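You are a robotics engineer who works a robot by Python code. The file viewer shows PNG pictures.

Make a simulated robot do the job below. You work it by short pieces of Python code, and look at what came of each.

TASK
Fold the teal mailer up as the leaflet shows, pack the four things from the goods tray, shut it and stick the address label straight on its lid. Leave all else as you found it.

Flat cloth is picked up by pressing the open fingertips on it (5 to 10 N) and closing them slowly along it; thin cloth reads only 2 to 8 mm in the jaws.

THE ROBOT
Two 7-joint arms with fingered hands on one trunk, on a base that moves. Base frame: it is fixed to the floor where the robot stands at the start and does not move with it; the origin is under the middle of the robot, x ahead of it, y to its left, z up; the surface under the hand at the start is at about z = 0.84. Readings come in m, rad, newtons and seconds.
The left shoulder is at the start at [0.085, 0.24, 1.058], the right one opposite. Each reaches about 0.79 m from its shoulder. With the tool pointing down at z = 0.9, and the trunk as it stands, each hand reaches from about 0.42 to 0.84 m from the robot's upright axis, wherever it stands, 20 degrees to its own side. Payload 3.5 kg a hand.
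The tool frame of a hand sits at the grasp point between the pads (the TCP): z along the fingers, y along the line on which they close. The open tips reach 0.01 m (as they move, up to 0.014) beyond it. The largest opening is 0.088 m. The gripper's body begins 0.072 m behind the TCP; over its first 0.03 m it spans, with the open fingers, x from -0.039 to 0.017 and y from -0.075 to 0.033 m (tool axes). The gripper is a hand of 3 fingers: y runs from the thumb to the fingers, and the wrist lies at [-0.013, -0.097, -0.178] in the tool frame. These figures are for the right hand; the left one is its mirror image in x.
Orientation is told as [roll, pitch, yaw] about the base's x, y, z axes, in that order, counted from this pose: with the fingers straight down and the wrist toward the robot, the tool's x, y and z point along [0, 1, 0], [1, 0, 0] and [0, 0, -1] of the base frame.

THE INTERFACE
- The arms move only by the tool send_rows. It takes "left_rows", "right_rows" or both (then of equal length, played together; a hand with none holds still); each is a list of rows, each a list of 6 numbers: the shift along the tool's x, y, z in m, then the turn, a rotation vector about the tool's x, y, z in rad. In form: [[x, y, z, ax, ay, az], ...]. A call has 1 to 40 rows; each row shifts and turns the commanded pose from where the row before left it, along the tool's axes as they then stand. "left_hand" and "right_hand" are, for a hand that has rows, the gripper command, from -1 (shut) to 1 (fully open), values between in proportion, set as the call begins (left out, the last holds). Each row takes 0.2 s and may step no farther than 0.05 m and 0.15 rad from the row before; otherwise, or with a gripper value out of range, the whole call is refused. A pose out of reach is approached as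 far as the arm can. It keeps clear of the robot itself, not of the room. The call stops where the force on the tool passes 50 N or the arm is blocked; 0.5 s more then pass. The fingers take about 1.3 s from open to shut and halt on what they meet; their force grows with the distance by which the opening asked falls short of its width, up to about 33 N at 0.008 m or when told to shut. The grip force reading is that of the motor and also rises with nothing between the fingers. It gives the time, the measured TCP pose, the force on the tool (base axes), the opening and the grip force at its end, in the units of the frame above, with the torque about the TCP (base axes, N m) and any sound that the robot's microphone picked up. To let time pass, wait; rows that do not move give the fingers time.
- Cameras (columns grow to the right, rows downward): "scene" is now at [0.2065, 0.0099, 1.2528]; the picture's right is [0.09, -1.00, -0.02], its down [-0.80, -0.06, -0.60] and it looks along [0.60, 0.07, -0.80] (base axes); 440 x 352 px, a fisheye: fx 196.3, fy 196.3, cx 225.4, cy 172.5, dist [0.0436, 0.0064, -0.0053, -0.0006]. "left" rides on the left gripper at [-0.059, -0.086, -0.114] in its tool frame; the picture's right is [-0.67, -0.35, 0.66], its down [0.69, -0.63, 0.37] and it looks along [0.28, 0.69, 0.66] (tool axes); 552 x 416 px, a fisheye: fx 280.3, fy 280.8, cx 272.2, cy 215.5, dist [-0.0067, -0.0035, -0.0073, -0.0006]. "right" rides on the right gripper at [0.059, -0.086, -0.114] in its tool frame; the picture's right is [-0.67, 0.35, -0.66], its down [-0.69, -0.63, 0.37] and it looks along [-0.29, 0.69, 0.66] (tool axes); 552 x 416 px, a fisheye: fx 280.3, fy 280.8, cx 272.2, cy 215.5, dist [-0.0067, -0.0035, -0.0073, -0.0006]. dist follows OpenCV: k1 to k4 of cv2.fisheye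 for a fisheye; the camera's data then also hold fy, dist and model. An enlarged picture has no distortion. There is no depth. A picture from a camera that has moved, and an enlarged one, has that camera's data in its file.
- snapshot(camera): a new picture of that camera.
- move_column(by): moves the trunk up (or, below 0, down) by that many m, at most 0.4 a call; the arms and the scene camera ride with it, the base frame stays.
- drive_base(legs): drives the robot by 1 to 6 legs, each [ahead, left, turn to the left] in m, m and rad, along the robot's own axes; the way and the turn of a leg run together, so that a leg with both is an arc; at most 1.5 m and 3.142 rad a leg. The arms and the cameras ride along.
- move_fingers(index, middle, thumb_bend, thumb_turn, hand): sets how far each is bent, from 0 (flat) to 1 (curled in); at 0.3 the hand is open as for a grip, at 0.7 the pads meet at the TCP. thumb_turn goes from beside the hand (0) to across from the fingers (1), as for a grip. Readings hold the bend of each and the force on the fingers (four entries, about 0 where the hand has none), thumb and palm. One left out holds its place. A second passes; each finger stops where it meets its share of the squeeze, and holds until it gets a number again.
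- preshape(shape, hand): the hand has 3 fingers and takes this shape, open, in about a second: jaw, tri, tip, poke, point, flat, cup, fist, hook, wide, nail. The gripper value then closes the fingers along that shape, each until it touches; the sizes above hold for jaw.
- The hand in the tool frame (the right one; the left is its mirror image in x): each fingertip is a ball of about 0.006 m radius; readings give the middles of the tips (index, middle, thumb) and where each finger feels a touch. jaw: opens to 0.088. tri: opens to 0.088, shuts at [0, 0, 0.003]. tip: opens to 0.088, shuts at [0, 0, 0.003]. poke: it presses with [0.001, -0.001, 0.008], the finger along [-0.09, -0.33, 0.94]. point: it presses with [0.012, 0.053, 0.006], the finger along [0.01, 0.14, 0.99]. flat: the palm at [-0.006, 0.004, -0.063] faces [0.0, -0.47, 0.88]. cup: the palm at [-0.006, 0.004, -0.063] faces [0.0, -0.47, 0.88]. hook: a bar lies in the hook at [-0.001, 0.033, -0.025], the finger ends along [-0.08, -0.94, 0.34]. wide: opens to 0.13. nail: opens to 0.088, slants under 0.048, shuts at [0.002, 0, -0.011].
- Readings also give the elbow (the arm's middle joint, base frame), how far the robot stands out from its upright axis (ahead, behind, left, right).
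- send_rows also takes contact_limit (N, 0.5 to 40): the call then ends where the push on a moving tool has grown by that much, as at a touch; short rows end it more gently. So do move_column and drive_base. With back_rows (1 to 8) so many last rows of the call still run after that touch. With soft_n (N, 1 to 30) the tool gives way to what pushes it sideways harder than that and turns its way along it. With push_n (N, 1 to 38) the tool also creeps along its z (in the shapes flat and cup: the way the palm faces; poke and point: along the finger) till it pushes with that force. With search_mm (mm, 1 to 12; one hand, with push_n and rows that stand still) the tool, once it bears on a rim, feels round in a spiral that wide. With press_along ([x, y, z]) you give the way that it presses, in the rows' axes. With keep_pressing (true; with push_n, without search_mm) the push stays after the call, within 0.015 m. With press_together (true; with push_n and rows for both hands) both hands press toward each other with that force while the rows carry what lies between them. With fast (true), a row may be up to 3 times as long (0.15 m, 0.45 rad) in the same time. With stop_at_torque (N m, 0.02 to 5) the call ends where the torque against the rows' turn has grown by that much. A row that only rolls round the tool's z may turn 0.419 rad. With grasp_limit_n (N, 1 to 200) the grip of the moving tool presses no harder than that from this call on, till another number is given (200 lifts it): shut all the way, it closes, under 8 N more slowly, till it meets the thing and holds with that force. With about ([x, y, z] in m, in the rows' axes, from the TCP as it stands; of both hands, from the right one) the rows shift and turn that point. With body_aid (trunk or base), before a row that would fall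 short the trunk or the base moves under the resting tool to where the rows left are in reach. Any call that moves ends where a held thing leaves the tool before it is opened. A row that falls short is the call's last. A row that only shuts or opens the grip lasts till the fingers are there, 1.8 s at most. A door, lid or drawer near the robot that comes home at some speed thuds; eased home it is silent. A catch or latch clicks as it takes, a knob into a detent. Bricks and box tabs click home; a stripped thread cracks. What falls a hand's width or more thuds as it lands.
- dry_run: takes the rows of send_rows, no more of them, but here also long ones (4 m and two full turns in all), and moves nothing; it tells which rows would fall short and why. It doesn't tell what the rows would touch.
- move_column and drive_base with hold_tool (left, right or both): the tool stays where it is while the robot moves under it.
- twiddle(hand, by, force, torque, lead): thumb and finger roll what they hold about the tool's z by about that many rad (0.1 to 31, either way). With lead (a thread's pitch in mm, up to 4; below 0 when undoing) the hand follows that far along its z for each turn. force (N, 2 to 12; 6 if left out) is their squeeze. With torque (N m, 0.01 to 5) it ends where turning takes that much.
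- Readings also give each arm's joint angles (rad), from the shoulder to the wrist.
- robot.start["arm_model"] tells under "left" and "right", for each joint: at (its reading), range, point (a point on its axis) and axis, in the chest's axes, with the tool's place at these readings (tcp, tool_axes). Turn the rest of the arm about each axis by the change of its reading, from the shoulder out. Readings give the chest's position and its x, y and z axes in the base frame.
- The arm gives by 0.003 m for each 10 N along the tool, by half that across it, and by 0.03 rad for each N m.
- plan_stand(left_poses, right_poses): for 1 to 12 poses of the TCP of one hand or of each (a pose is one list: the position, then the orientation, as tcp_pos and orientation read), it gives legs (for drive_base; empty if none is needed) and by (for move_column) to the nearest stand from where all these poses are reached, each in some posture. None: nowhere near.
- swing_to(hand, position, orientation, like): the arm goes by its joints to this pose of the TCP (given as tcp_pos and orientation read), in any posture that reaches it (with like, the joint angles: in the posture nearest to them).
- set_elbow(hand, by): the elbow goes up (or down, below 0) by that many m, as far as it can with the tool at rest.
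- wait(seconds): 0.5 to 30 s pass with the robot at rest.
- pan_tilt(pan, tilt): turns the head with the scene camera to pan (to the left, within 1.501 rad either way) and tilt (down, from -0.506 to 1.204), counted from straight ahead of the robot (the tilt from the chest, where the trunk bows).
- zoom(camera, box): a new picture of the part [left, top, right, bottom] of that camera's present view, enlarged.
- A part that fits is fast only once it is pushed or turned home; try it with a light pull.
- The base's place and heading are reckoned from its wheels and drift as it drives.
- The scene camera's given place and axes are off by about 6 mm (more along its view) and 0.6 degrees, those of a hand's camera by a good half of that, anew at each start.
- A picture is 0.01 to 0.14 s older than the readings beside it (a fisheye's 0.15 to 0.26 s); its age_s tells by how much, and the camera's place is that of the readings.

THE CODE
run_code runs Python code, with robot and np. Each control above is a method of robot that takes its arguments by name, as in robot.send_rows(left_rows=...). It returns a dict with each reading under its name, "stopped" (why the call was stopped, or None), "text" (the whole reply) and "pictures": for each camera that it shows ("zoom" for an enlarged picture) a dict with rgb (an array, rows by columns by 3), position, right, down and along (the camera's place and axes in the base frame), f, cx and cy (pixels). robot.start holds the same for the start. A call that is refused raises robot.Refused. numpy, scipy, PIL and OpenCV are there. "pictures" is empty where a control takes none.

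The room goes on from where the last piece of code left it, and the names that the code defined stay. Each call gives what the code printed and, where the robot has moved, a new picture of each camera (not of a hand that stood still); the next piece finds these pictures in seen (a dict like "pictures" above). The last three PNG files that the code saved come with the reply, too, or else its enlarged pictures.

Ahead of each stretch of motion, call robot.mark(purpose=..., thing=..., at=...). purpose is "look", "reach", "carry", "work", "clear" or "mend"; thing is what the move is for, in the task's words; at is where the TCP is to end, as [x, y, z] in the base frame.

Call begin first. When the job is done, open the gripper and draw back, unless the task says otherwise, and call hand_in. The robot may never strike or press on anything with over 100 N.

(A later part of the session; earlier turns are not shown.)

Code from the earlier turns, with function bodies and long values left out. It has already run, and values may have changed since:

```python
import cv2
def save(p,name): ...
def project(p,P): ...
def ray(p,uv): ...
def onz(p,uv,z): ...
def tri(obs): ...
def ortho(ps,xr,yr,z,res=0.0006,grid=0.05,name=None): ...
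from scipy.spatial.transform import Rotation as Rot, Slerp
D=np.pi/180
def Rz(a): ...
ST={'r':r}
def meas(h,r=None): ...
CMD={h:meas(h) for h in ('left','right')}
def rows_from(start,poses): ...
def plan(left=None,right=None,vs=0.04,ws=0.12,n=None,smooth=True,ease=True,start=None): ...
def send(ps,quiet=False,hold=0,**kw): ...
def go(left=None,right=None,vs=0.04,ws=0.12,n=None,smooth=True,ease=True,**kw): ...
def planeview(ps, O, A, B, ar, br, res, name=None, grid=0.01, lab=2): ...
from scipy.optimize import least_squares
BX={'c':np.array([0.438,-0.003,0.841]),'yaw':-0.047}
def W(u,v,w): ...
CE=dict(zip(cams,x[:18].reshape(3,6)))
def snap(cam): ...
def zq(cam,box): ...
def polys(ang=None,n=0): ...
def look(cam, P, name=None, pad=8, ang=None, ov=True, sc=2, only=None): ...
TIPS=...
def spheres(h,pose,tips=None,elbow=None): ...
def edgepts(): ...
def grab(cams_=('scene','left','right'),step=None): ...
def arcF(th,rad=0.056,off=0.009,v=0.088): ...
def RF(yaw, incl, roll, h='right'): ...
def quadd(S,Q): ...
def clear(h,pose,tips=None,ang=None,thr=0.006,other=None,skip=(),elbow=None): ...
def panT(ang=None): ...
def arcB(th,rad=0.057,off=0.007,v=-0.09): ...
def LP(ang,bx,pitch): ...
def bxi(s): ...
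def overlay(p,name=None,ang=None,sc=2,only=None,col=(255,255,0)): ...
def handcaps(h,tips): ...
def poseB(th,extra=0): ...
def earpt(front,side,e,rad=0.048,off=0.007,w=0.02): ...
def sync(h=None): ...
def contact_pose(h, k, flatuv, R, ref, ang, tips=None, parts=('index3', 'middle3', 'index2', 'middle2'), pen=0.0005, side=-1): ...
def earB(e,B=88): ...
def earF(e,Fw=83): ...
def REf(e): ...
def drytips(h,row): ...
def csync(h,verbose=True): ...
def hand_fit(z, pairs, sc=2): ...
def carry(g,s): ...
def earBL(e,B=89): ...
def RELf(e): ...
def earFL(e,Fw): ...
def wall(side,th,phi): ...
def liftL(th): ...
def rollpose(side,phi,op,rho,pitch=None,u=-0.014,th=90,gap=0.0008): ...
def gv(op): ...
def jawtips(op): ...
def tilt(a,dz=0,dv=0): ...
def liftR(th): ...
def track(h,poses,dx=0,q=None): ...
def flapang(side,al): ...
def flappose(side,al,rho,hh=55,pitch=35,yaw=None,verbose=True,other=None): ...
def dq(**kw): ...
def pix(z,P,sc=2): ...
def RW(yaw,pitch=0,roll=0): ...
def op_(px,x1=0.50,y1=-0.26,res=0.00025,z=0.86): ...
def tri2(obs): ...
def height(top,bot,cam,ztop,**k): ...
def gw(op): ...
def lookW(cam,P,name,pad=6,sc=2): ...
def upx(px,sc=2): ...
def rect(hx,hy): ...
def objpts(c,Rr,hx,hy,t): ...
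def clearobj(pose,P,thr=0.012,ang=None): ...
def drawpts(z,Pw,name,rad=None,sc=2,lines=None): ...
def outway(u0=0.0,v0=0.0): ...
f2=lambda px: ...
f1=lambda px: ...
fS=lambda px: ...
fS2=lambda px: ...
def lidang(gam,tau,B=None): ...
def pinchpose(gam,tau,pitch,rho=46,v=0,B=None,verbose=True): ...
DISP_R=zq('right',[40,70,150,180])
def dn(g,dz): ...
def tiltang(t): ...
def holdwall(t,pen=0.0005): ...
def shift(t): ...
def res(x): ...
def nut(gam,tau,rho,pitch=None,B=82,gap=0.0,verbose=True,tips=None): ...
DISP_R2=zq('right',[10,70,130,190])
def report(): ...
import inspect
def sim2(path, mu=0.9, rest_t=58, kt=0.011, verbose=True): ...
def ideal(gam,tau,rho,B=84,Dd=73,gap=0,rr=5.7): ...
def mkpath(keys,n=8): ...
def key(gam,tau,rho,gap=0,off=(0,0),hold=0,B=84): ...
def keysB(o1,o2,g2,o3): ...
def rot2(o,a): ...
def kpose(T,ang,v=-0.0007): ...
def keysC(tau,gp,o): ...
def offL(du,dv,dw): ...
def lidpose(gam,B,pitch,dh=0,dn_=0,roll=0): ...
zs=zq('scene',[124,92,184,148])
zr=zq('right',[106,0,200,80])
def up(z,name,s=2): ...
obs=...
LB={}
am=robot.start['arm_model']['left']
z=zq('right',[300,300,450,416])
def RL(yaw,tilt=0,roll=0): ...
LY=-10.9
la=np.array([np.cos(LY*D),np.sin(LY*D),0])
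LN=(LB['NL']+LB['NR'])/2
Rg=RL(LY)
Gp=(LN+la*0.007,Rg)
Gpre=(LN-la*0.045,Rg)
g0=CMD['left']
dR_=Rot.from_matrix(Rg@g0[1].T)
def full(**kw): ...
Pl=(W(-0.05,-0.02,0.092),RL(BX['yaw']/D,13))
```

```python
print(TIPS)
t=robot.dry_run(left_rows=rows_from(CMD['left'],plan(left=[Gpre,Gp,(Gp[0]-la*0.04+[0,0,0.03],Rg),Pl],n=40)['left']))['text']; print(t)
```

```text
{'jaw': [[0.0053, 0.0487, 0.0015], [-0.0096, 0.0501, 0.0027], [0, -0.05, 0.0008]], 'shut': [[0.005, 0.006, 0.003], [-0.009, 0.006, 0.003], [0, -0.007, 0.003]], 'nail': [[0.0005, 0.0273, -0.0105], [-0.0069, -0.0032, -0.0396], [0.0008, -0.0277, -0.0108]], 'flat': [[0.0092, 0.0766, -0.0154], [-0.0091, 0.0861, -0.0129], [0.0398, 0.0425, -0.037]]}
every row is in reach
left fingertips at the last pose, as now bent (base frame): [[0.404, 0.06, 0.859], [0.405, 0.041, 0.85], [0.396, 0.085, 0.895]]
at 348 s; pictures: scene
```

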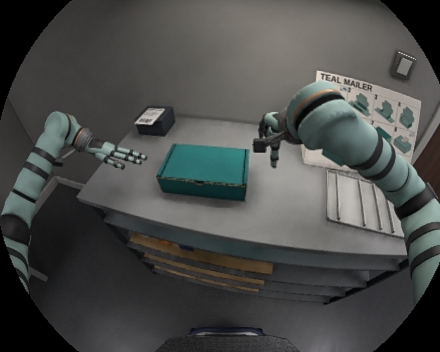

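```python
DO=LN+la*0.033; lb=np.array([-la[1],la[0],0])
def dispd(S):
    q=S[:,:3]-LN; x=np.c_[q@la,q@lb,q[:,2]]
    def bx(lo,hi): return np.linalg.norm(np.maximum(0,np.maximum(np.array(lo)-x,x-np.array(hi))),axis=1)-S[:,3]
    return np.minimum(bx([0.033,-0.062,-0.08],[0.135,0.062,0]),bx([0.025,-0.051,-0.003],[0.035,0.051,0])),bx([0,-0.038,-0.0003],[0.114,0.038,0.0003])
def chk(h,p,tips):
    S,nm=spheres(h,p,tips); a,b=dispd(S); i=(S[:,2]-S[:,3]).argmin()
    return 'disp %s %.0f label %s %.0f low %s %.3f %s'%(nm[a.argmin()],a.min()*1000,nm[b.argmin()],b.min()*1000,nm[i],S[i,2]-S[i,3],clear(h,p,tips,thr=0.02))
Gp=(LN+la*0.007,Rg); Gpre=(LN-la*0.035,Rg)
mid=(np.array([0.56,0.315,0.935]),Rot.from_rotvec(dR_.as_rotvec()*0.6).as_matrix()@g0[1])
ps=plan(left=[mid,Gpre],vs=0.03,ws=0.13)['left']; print(len(ps))
for p in ps[::2]+[Gp]: print(np.round(p[0],3),chk('left',p,jawtips(0.03)),'|',chk('left',p,jawtips(0.088))[-40:])
q=track('left',ps[::3]+[Gpre,Gp]+plan(left=[(Gp[0]-la*0.04+[0,0,0.03],Rg),Pl],n=5,start={'left':Gp})['left'])
```

```text
20
[0.467 0.302 0.908] disp middle2 219 label middle2 195 low thumb2 0.895  |  217 label middle2 194 low thumb2 0.893 
[0.482 0.307 0.918] disp middle3 210 label middle3 186 low index3 0.907  |  210 label middle3 188 low index3 0.910 
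[0.497 0.31  0.925] disp middle3 198 label middle3 173 low index3 0.910  | 3 201 label thumb2 178 low index3 0.908 
[0.515 0.313 0.93 ] disp middle3 184 label middle3 159 low index3 0.912  | 2 183 label thumb2 158 low index3 0.905 
[0.533 0.314 0.933] disp thumb2 166 label thumb2 142 low index3 0.911  | 2 165 label thumb2 140 low index3 0.899 
[0.553 0.315 0.935] disp thumb2 148 label thumb2 123 low index3 0.910  | 2 148 label thumb2 124 low index3 0.893 
[0.574 0.315 0.934] disp thumb2 128 label thumb2 104 low index2 0.906  | 2 131 label thumb2 109 low index3 0.886 
[0.597 0.313 0.931] disp thumb2 107 label middle3 83 low index2 0.900  | b2 114 label thumb2 93 low index3 0.878 
[0.622 0.31  0.925] disp middle3 83 label middle3 58 low index1 0.891  | e3 93 label middle3 72 low index2 0.870 
[0.645 0.306 0.918] disp index3 59 label index3 36 low middle1 0.879  | e3 66 label middle3 56 low index2 0.861 
[0.693 0.297 0.916] disp index3 16 label index3 15 low middle1 0.876  | le 19, middle3/table 20, index3/table 20
[0.467 0.302 0.908] [ 1.08  1.06 -0.37  1.24  2.55 -1.95 -0.6 ] err 0.0000 el [0.19 0.45 0.99] sh [-0.007  0.237  1.063] d 0.511
[0.489 0.309 0.922] [ 1.16  1.04 -0.37  1.28  2.39 -2.03 -0.78] err 0.0000 el [0.21 0.44 1.  ] sh [-0.006  0.237  1.064] d 0.506
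[0.515 0.313 0.93 ] [ 1.18  1.   -0.34  1.34  2.18 -2.06 -1.01] err 0.0000 el [0.21 0.43 1.  ] sh [-0.006  0.236  1.064] d 0.495
[0.543 0.315 0.934] [ 1.15  0.94 -0.28  1.42  1.92 -2.03 -1.29] err 0.0000 el [0.22 0.42 0.99] sh [-0.006  0.237  1.064] d 0.483
[0.574 0.315 0.934] [ 1.09  0.86 -0.22  1.48  1.61 -1.91 -1.66] err 0.0000 el [0.22 0.41 0.96] sh [-0.007  0.237  1.063] d 0.473
[0.609 0.311 0.929] [ 1.03  0.77 -0.17  1.47  1.29 -1.67 -2.12] err 0.0000 el [0.21 0.4  0.93] sh [-0.008  0.237  1.062] d 0.474
[0.645 0.306 0.918] [ 0.99  0.72 -0.18  1.38  1.07 -1.32 -2.6 ] err 0.0000 el [0.21 0.39 0.92] sh [-0.008  0.237  1.062] d 0.489
[0.652 0.305 0.916] [ 0.99  0.71 -0.19  1.36  1.05 -1.25 -2.67] err 0.0000 el [0.21 0.39 0.92] sh [-0.008  0.237  1.062] d 0.493
[0.693 0.297 0.916] [ 1.14  0.65 -0.23  1.1   1.03 -1.15 -2.8 ] err 0.0000 el [0.24 0.36 0.94] sh [-0.006  0.237  1.064] d 0.531
[0.644 0.304 0.946] [ 1.02  0.74 -0.17  1.41  1.1  -1.36 -2.61] err 0.0000 el [0.21 0.39 0.93] sh [-0.008  0.237  1.062] d 0.484
[0.556 0.26  0.945] [ 0.89  0.78 -0.19  1.85  1.19 -1.72 -2.18] err 0.0000 el [0.19 0.41 0.91] sh [-0.01   0.238  1.061] d 0.400
[0.497 0.179 0.942] [ 0.95  0.7  -0.35  2.07  1.27 -2.07 -1.74] err 0.0000 el [0.2  0.38 0.9 ] sh [-0.009  0.238  1.061] d 0.349
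[0.457 0.088 0.937] [ 1.09  0.53 -0.57  2.11  1.38 -2.39 -1.31] err 0.0000 el [0.24 0.32 0.9 ] sh [-0.007  0.237  1.063] d 0.340
[0.442 0.045 0.934] [ 1.16  0.43 -0.67  2.07  1.43 -2.5  -1.13] err 0.0000 el [0.25 0.29 0.91] sh [-0.006  0.237  1.064] d 0.349
at 348 s; pictures: none, as the robot has not moved
```

```python
robot.mark(purpose='reach',thing='address label',at=[float(x) for x in Gp[0]])
r=robot.preshape(shape='jaw',hand='left'); ST['r']=r
csync('left')
ps=plan(left=[mid,Gpre],vs=0.035,ws=0.14)
r=send(ps,left_hand=gv(0.028))
print(r['left_fingertips'],r['left_elbow'])
pl_=snap('left'); LC=np.array([LB[k] for k in ('NL','NR','FR','FL','NL')])
drawpts(pl_,list(LC),'l.png',lines=[np.concatenate([np.linspace(a,b,10) for a,b in zip(LC[:-1],LC[1:])])])
uv=project(pl_,LC); zl=zq('left',[uv[:,0].min()-15,uv[:,1].min()-15,uv[:,0].max()+15,uv[:,1].max()+15]); drawpts(zl,list(LC),'zl.png')
```

```text
left cmd shift [-0.001   0.0001  0.0001] rot [ 0.     -0.0005  0.0008] vs measured [-0.0005 -0.0003  0.0001]
t 353.9 stopped None
  left p [0.6528 0.3051 0.9156] o [-44.1  89.7 125.2] F [-0.2, -0.9, 0.4] T [0.0, -0.03, 0.01] op 0.0279 gf 0.0 ff [0.0, 0.1, 0.0, 0.1, 0.1, 0.1] q [ 1.01  0.77 -0.27  1.36  1.07 -1.22 -2.63]
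  >> left joints allow a turn about the tool's z of: [3.84, -4.363]
[[-0.0047, 0.0193, 0.0035], [0.0103, 0.0194, 0.003], [-0.0005, -0.0209, 0.0029]] [0.2066, 0.3976, 0.9278]
at 354 s; pictures: scene, left, l.png, zl.png
```

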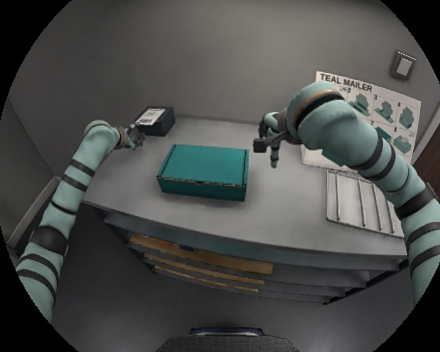

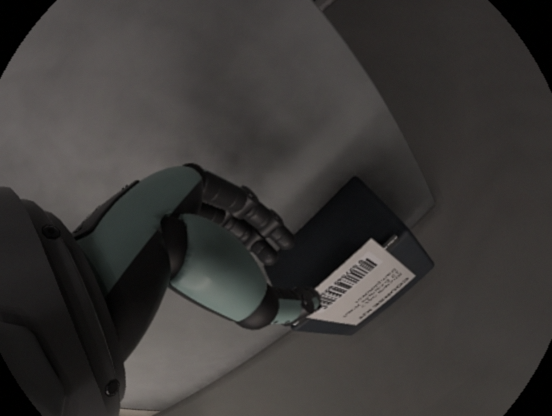

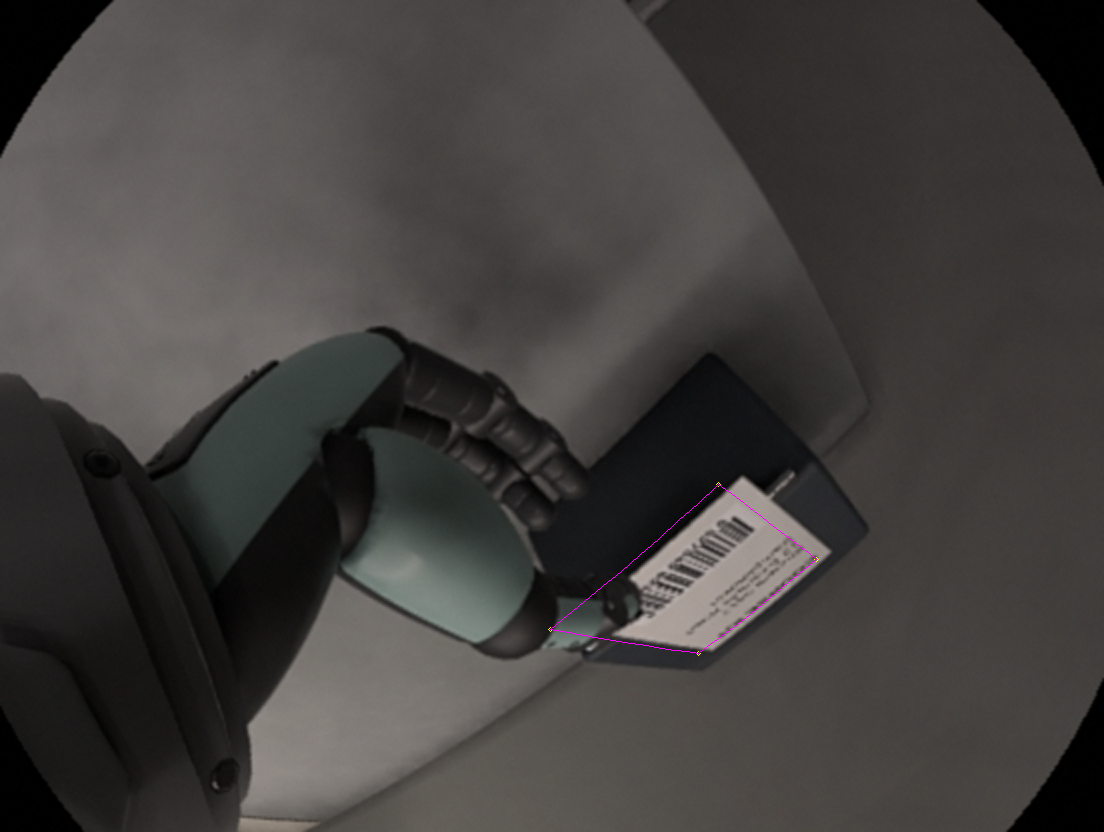

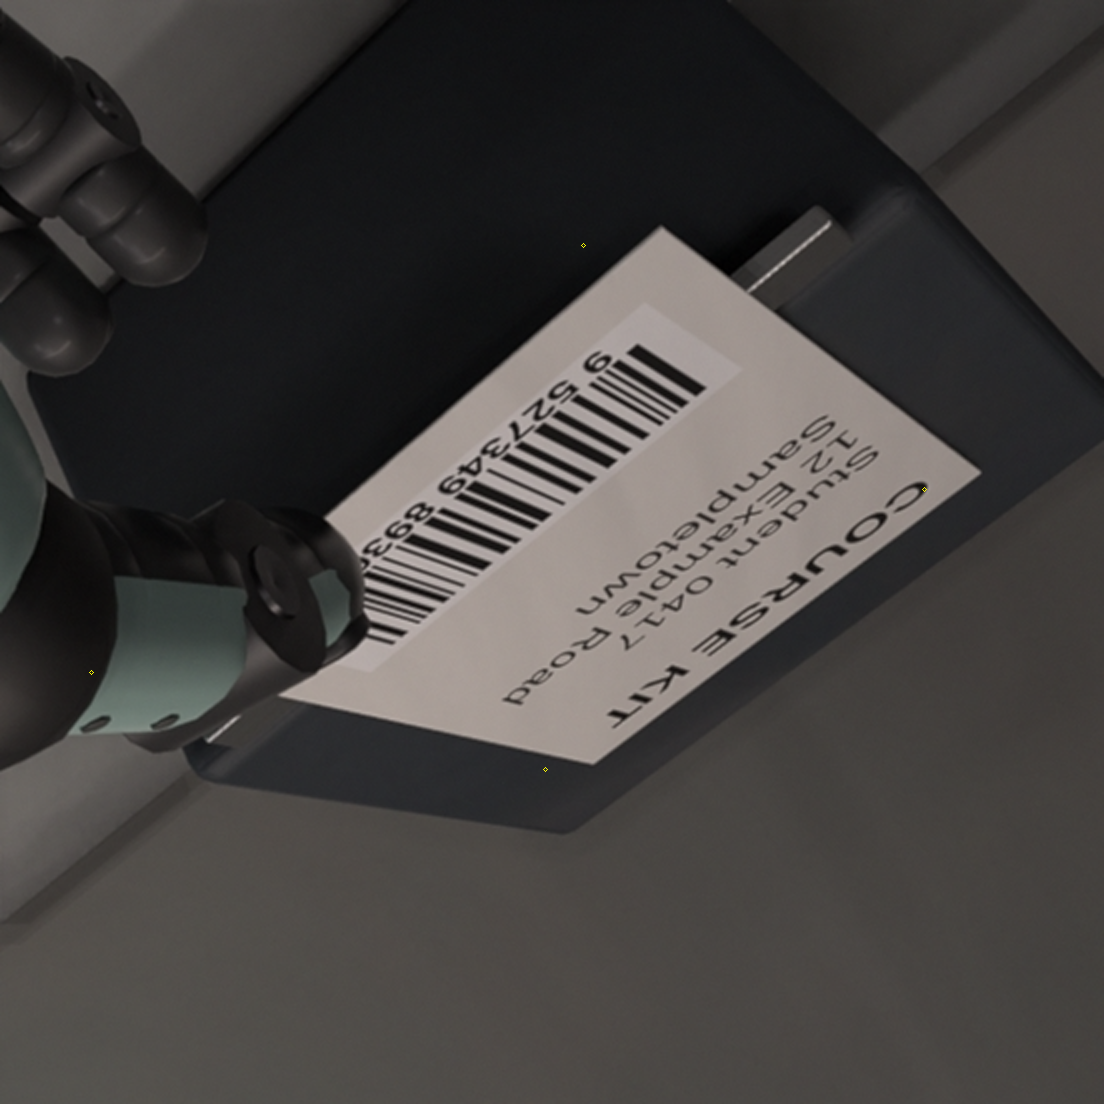

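```python
ol={'NL':(661,226),'FL':(981,472),'FR':(594,764),'peelL':(829,222)}
for k,p_ in ol.items():
    print(k,onz(zl,upx(p_),LB[k][2]),LB[k],tri([(zl,upx(p_))]+[(z_,upx(q_)) for z_,q_ in zip((zs,zr,DISP_R2),obs[k])]))
g=meas('left'); print(g, r['left_orientation'], Rg, zl['position'], (zl['position']-g[0])@g[1], (zl['position']-CMD['left'][0])@CMD['left'][1])
tl=np.array(r['left_fingertips']); drawpts(zl,list(g[0]+tl@g[1].T),'zl.png',rad=0.006)
zs2=zq('scene',[112,96,184,160]); drawpts(zs2,list(g[0]+tl@g[1].T)+list(LC),'zs.png')
zr2=zq('right',[60,0,200,80]); drawpts(zr2,list(g[0]+tl@g[1].T)+list(LC),'zr.png')
```

```text
NL [0.7014 0.34   0.9165] [0.693  0.3351 0.9165] (array([0.698 , 0.3392, 0.9144]), [np.float64(0.0037615813942030864), np.float64(0.001304095165416484), np.float64(0.0014104644258170582), np.float64(0.002621917961216569)])
FL [0.8134 0.3185 0.9179] [0.8034 0.3131 0.9179] (array([0.8101, 0.3174, 0.9155]), [np.float64(0.003654930995786283), np.float64(0.0013821451724972855), np.float64(0.0009970770626423402), np.float64(0.002795486159505119)])
FR [0.8028 0.2404 0.9167] [0.7904 0.2393 0.9167] (array([0.7959, 0.2419, 0.9151]), [np.float64(0.004041506730851371), np.float64(0.0013827735167698343), np.float64(0.0011985022423104557), np.float64(0.002447875038341412)])
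peelL [0.7305 0.3465 0.9145] [0.7203 0.3432 0.9145] (array([0.7242, 0.3462, 0.9135]), [np.float64(0.00395702585175935), np.float64(0.001012519995305951), np.float64(0.0013743559635417842), np.float64(0.0023909706296096384)])
(array([0.6528, 0.3051, 0.9156]), array([[-0.1855, -0.0033,  0.9826],
       [-0.9826,  0.0047, -0.1855],
       [-0.004 , -1.    , -0.0042]])) [-0.77, 1.565, 2.185] [[-0.1891  0.      0.982 ]
 [-0.982   0.     -0.1891]
 [ 0.     -1.      0.    ]] [0.5528 0.3841 1.0035] [-0.0594 -0.0872 -0.1132] [-0.0594 -0.0872 -0.112 ]
at 354 s; pictures: zl.png, zs.png, zr.png
```

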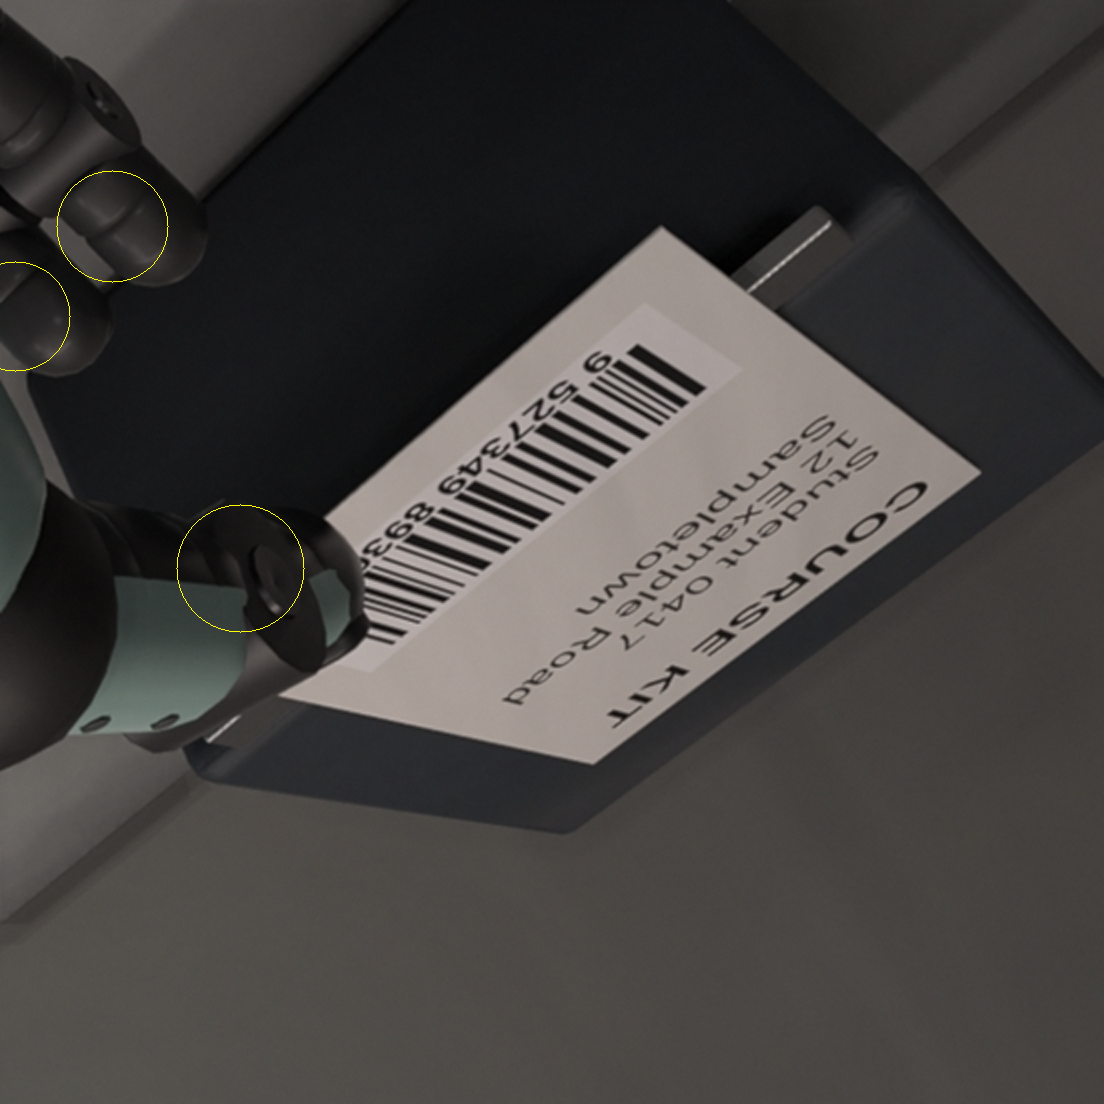

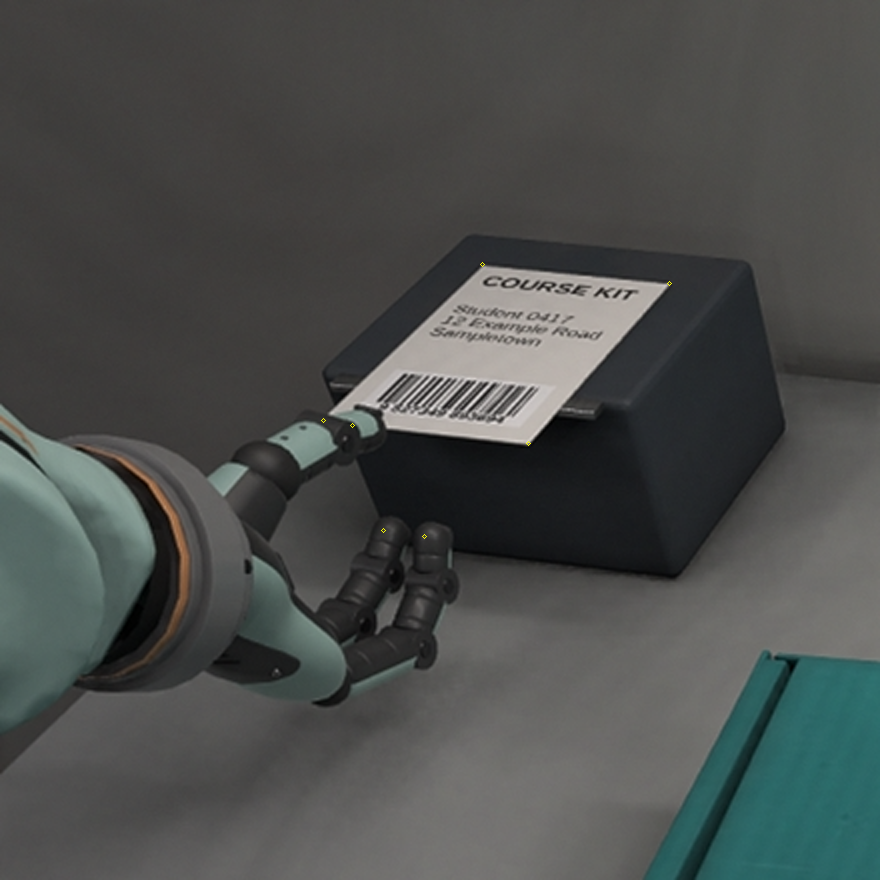

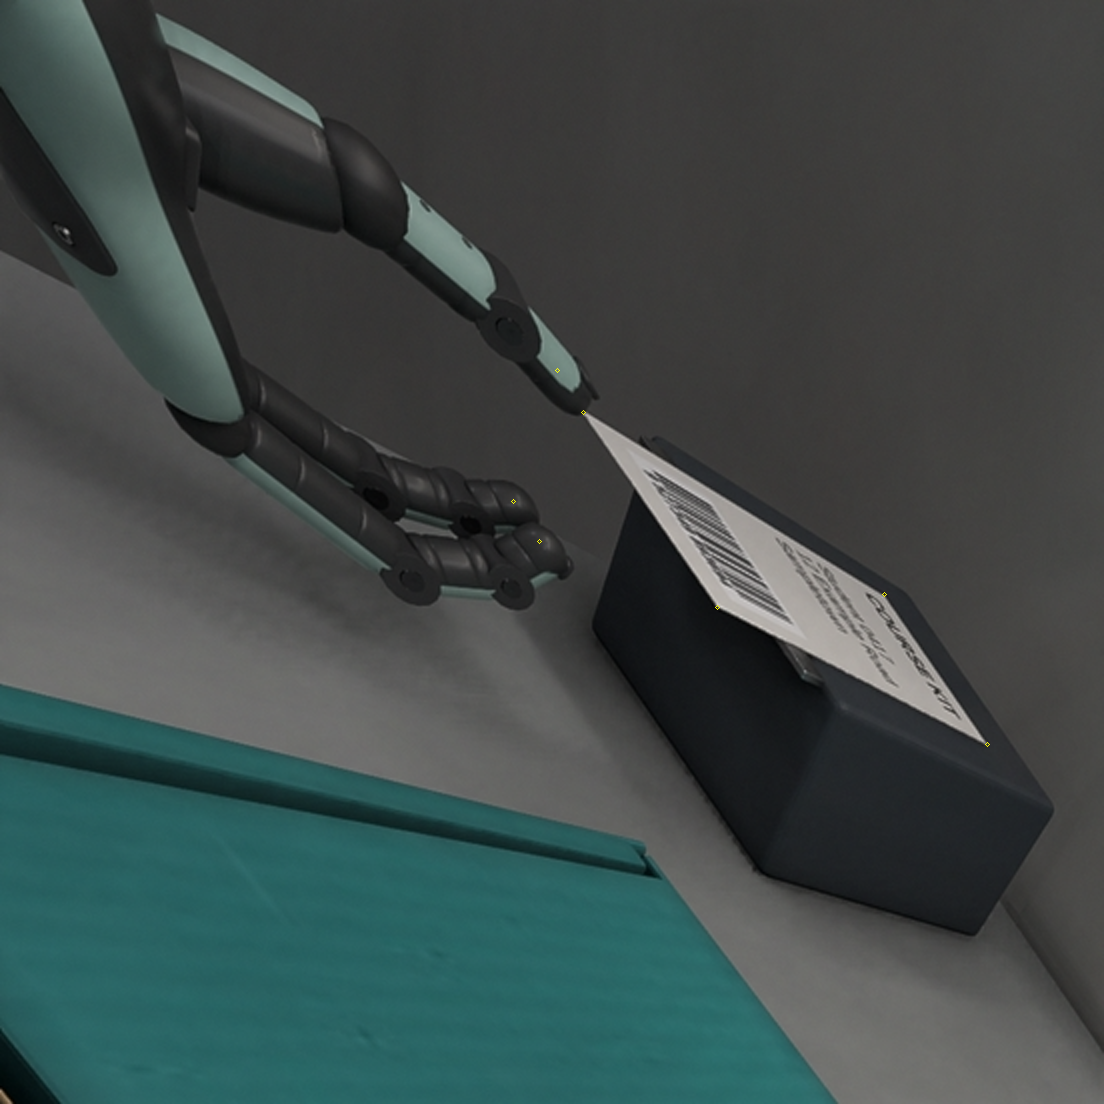

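```python
print(CE)
def adj(p,e):
    p=dict(p); Rc=np.array([p['right'],p['down'],p['along']]).T; p['position']=p['position']+Rc@e[:3]; Rc=Rc@Rot.from_rotvec(e[3:]).as_matrix(); p['right'],p['down'],p['along']=Rc.T; return p
def labpts(x,L=0.114,Wd=0.076):
    a=np.array([np.cos(x[3]),np.sin(x[3]),0]); b=np.array([-a[1],a[0],0]); o=x[:3]
    return {'NL':o+b*Wd/2,'NR':o-b*Wd/2,'FL':o+a*L+b*Wd/2,'FR':o+a*L-b*Wd/2}
tw=g[0]+tl@g[1].T
def rs(x):
    lp=labpts(x[:4],x[4],x[5]); out=[]
    for z_,i in ((zs,0),(zr,1),(DISP_R2,2)):
        for k in lp: out+=list((project(z_,lp[k])-upx(obs[k][i]))/z_['f']*np.linalg.norm(lp[k]-z_['position'])/0.001)
    zl2=adj(zl,x[6:12])
    for k in ('NL','FL','FR'): out+=list((project(zl2,lp[k])-upx(ol[k]))/zl['f']*0.2/0.0004)
    for P_,q_ in ((tw[0],(152,232)),(tw[1],(58,322))): out+=list((project(zl2,P_)-upx(q_))/zl['f']*0.17/0.001)
    e=CE['left']+x[6:12]; out+=list(e[:3]/0.003)+list(e[3:]/0.005)
    return np.array(out)
so=least_squares(rs,np.r_[LN,LY*D,0.114,0.076,np.zeros(6)],x_scale=0.001); print(so.x,np.degrees(so.x[3]),CE['left']+so.x[6:]); print(np.round(so.fun,1))
```

```text
{'scene': array([-0.0009, -0.0022,  0.007 , -0.0008, -0.0047, -0.0017]), 'left': array([-0.0005, -0.0008, -0.0014,  0.0076, -0.0061,  0.0005]), 'right': array([-0.0002,  0.0004,  0.0055,  0.0004, -0.001 ,  0.0023])}
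[ 0.6867  0.2984  0.9162 -0.1892  0.1138  0.0759 -0.0054  0.0006  0.0061 -0.0052  0.0024  0.0042] -10.84303514954274 [-0.0058 -0.0002  0.0047  0.0024 -0.0037  0.0047]
[ 0.2 -0.3  0.2 -0.7  0.9  0.2  0.1 -0.2  1.3  1.2  0.9  0.3  0.2  2.6  0.6  0.6 -2.1 -1.7 -0.6 -1.2 -1.4 -0.9 -1.  -0.6 -0.6  1.2  0.6 -0.6 -0.8  0.2  1.1 -1.7  0.3 -1.3 -1.9 -0.1  1.6  0.5 -0.7
  0.9]
at 354 s; pictures: none, as the robot has not moved
```

```python
Rc_=Rot.from_rotvec(CE['left'][3:]); CE['left']=np.r_[CE['left'][:3]+Rc_.apply(so.x[6:9]),(Rc_*Rot.from_rotvec(so.x[9:12])).as_rotvec()]
LN=so.x[:3].copy(); LY=np.degrees(so.x[3]); la=np.array([np.cos(LY*D),np.sin(LY*D),0]); lb=np.array([-la[1],la[0],0]); Rg=RL(LY)
Gp=(LN+la*0.007+lb*0.001+[0,0,0.0003],Rg)
robot.mark(purpose='reach',thing='address label',at=[float(x) for x in Gp[0]])
r=go(left=[Gp],vs=0.012,left_hand=gv(0.016),grasp_limit_n=10)
g=meas('left'); tl=np.array(r['left_fingertips']); tw=g[0]+tl@g[1].T; print(np.c_[(tw-LN)@la,(tw-LN)@lb,(tw-LN)[:,2]]*1000)
LC=np.array(list(labpts(so.x[:4]).values()))
zr2=zq('right',[90,0,170,60]); drawpts(zr2,list(tw)+list(LC),'zr.png')
zl2=zq('left',[240,200,420,370]); drawpts(zl2,list(tw)+list(LC),'zl.png')
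```

```text
t 355.3 stopped None
  left p [0.6947 0.2968 0.9172] o [-39.7  89.8 129.7] F [-0.2, -0.3, 0.0] T [-0.02, 0.02, -0.02] op 0.0178 gf 0.1 ff [0.0, 0.1, 0.0, 0.1, 0.1, 0.0] q [ 1.15  0.7  -0.31  1.1   1.06 -1.12 -2.76]
  >> left joints allow a turn about the tool's z of: [2.967, -1.396]
[[ 10.8448   5.2913 -13.3147]
 [ 11.2119  -8.8084 -12.6405]
 [ 10.1285   0.2379  14.678 ]]
at 355 s; pictures: scene, left, zr.png, zl.png
```

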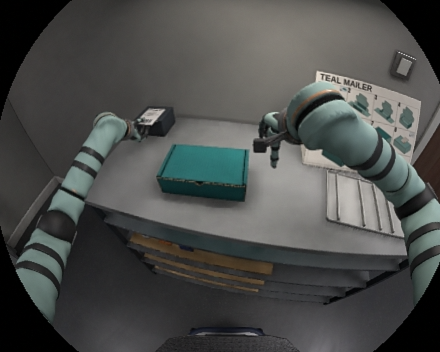

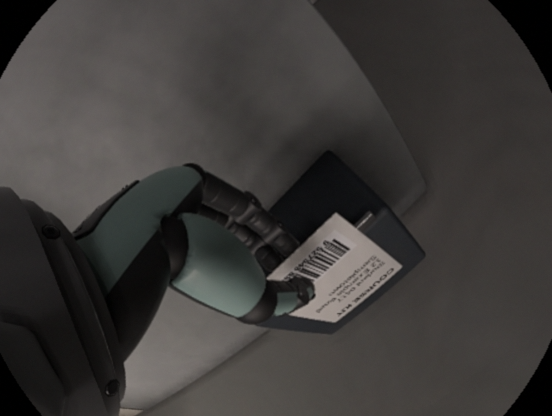

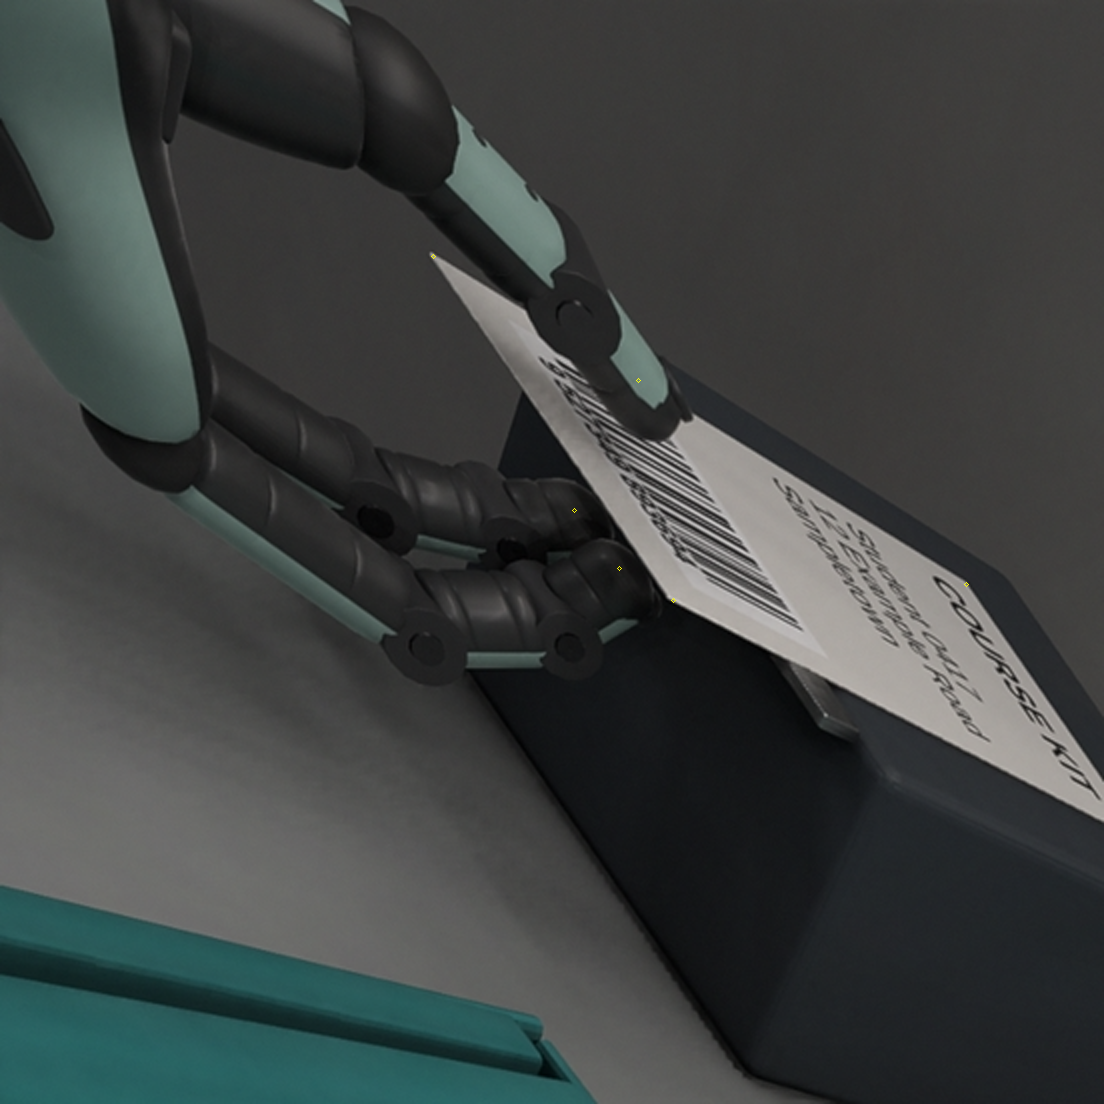

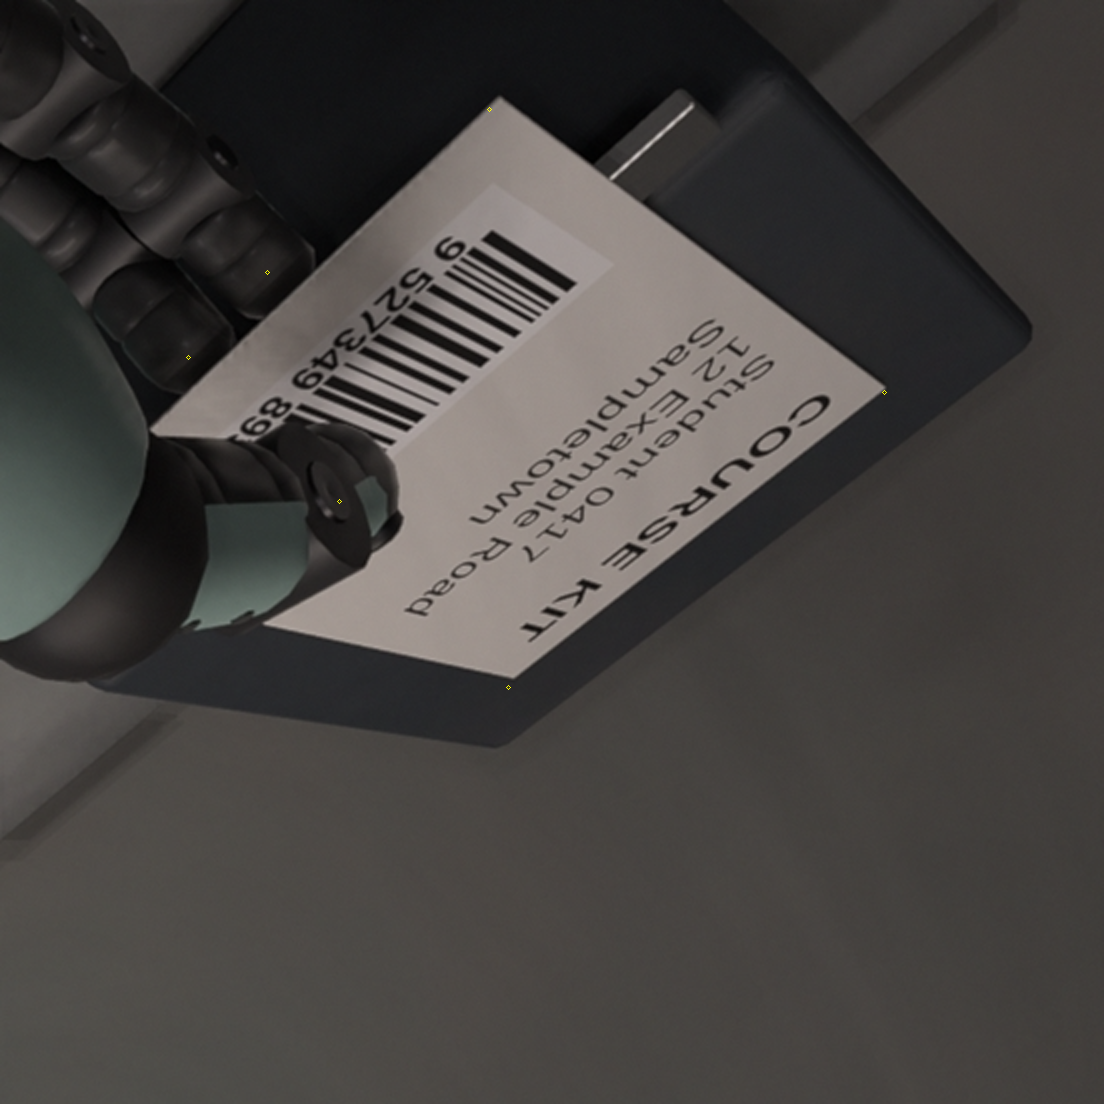

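```python
G2=(CMD['left'][0]+[0,0,-0.001],CMD['left'][1])
r=send({'left':[G2]*4},left_hand=-1,grasp_limit_n=10)
print(r['left_fingertips'],r['left_touch'],r['left_bend'])
g=meas('left'); tl=np.array(r['left_fingertips']); tw=g[0]+tl@g[1].T
zr2=zq('right',[90,0,190,75]); drawpts(zr2,list(tw)+list(LC),'zr.png')
zl2=zq('left',[240,200,420,370]); drawpts(zl2,list(tw)+list(LC),'zl.png')
```

```text
t 356.6 stopped None
  left p [0.6935 0.2973 0.9158] o [-43.5  89.8 125.8] F [0.3, 0.7, 0.1] T [0.04, 0.01, -0.02] op 0.0 gf 10.1 ff [2.8, 1.1, 0.0, 0.0, 4.0, 0.1] q [ 1.15  0.7  -0.31  1.1   1.06 -1.12 -2.76]
  >> left_touch: [[-0.0049, -0.0019, 0.0032], [0.0085, -0.0006, 0.0037], [0.0004, -0.0016, 0.003]]
  >> left joints allow a turn about the tool's z of: [2.967, -1.396]
[[-0.005, 0.0032, 0.0036], [0.0094, 0.0039, 0.0035], [-0.0002, -0.0073, 0.0033]] [[-0.0049, -0.0019, 0.0032], [0.0085, -0.0006, 0.0037], [0.0004, -0.0016, 0.003]] [0.7, 0.71, 0.7, 1.0]
at 357 s; pictures: scene, left, zr.png, zl.png
```

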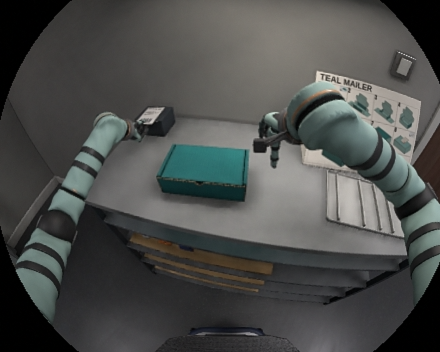

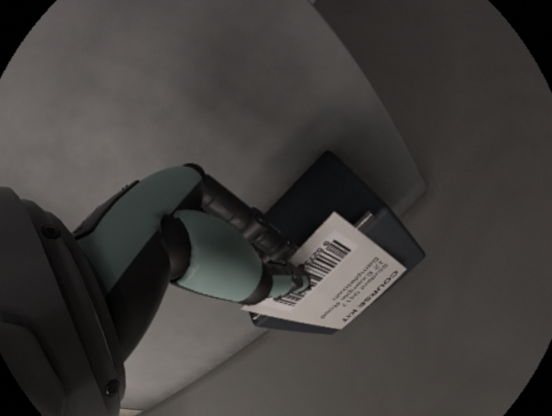

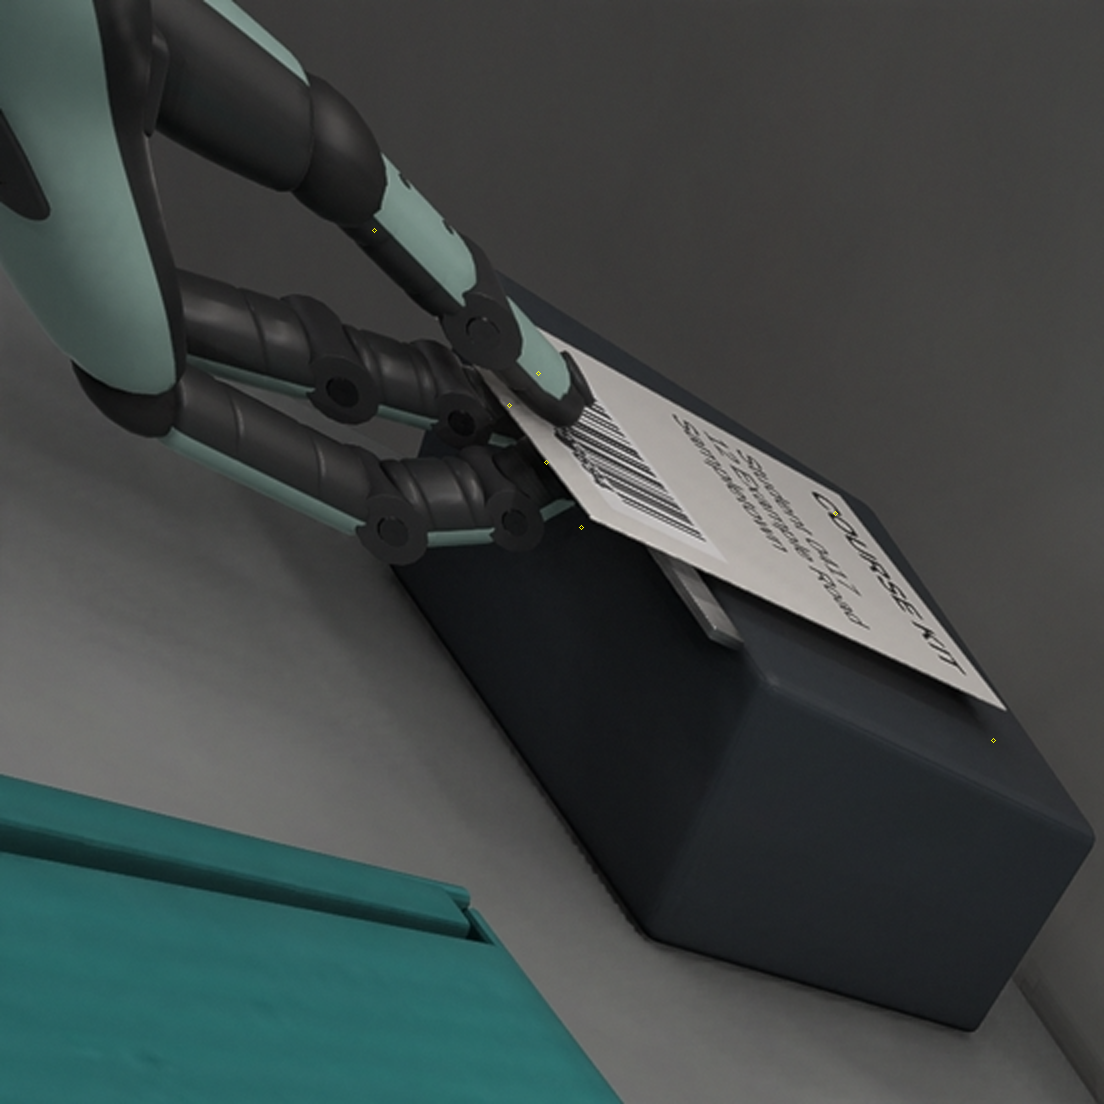

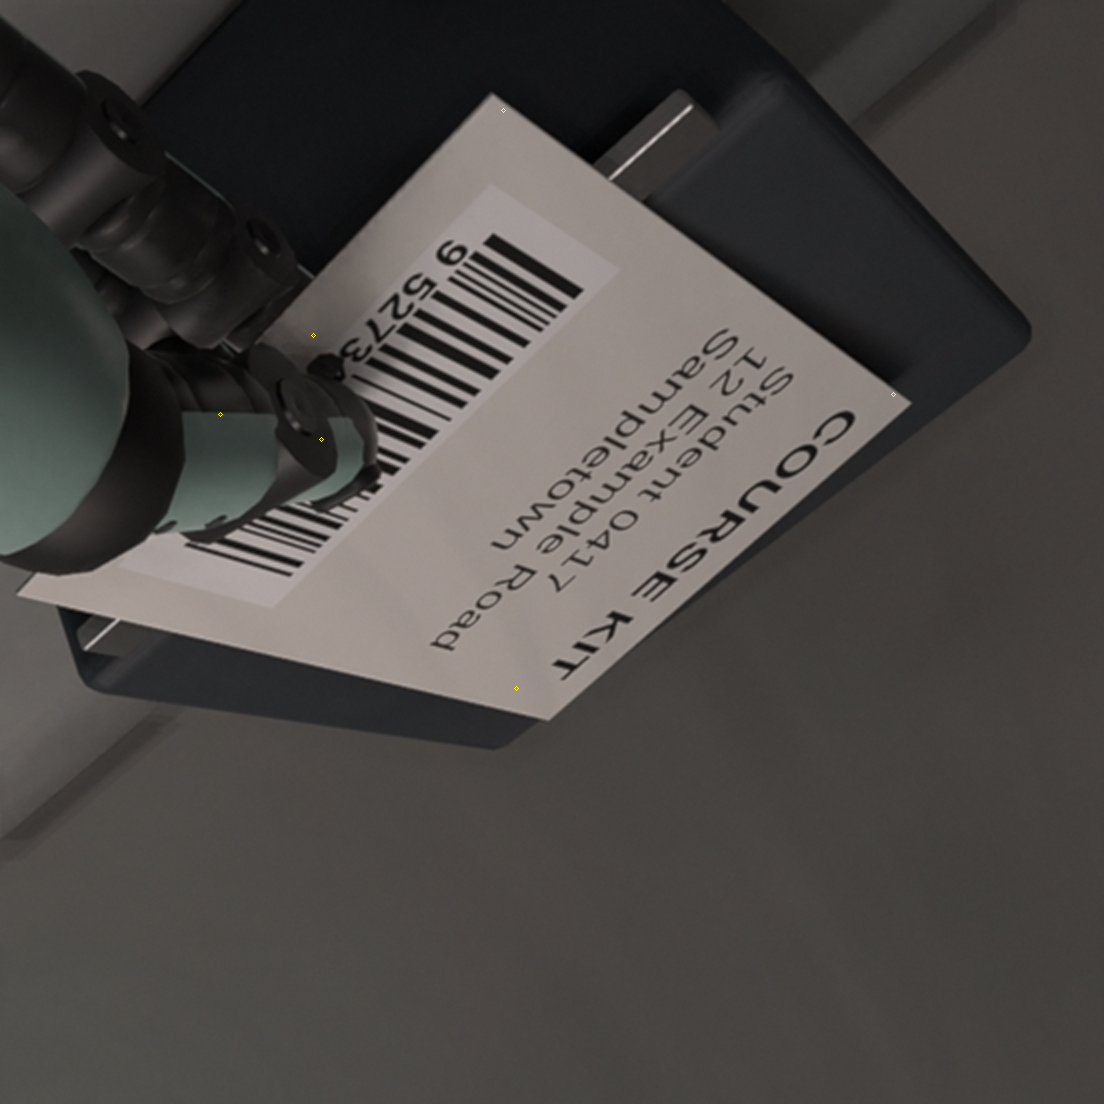

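```python
LL,LWd=0.114,0.076
LOC={'NL':[0,LWd/2,0],'NR':[0,-LWd/2,0],'FL':[LL,LWd/2,0],'FR':[LL,-LWd/2,0]}
def labfit(ob,x0):
    def rs(x):
        R=Rot.from_rotvec(x[3:]).as_matrix(); out=[]
        for z_,k,px,sg in ob:
            P_=x[:3]+R@LOC[k]; out+=list((project(z_,P_)-upx(px))/z_['f']*np.linalg.norm(P_-z_['position'])/sg)
        return np.array(out)
    s=least_squares(rs,x0,x_scale=0.001); return s.x[:3],Rot.from_rotvec(s.x[3:]).as_matrix(),s.fun
o_,R_,f_=labfit([(zl2,'NL',(491,93),.0005),(zl2,'FL',(911,403),.0005),(zl2,'FR',(550,721),.0005),(zl2,'NR',(17,596),.0005),(zr2,'NR',(591,521),.001),(zr2,'FR',(1007,710),.001),(zr2,'FL',(849,497),.001)],np.r_[LN,0,0,LY*D])
print(o_,Rot.from_matrix(R_).as_euler('ZYX',degrees=True),np.round(f_,1))
csync('left'); g=meas('left'); LH=((o_-g[0])@g[1],g[1].T@R_); print(LH)
zb=look('scene',np.concatenate(list(polys().values())),None)
v=planeview([zb],W(0,0,0.0642),-Rz(BX['yaw'])[:,1],Rz(BX['yaw'])[:,0],(-0.125,0.125),(-0.085,0.085),0.00025,'lid_s.png')
zq_=zq('right',[0,55,225,335]); v=planeview([zq_,zr2],W(0,0,0.0642),-Rz(BX['yaw'])[:,1],Rz(BX['yaw'])[:,0],(-0.125,0.125),(-0.085,0.085),0.00025,'lid_r.png')
```

```text
[0.6882 0.2986 0.9153] [-10.4157  -2.9779  -3.326 ] [ 1.2 -0.3  1.7  0.6  0.2  1.4 -0.8  0.4 -0.4  0.7  0.   1.6 -3.5  1.9]
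left cmd shift [ 0.0005  0.0003 -0.0002] rot [ 0.0004  0.0005 -0.0006] vs measured [ 0.0007  0.0011 -0.0005]
(array([-0.0003,  0.0005, -0.0055]), array([[-0.0039, -0.9982, -0.0604],
       [-0.0547,  0.0606, -0.9967],
       [ 0.9985, -0.0006, -0.0548]]))
at 357 s; pictures: scene, lid_s.png, lid_r.png
```

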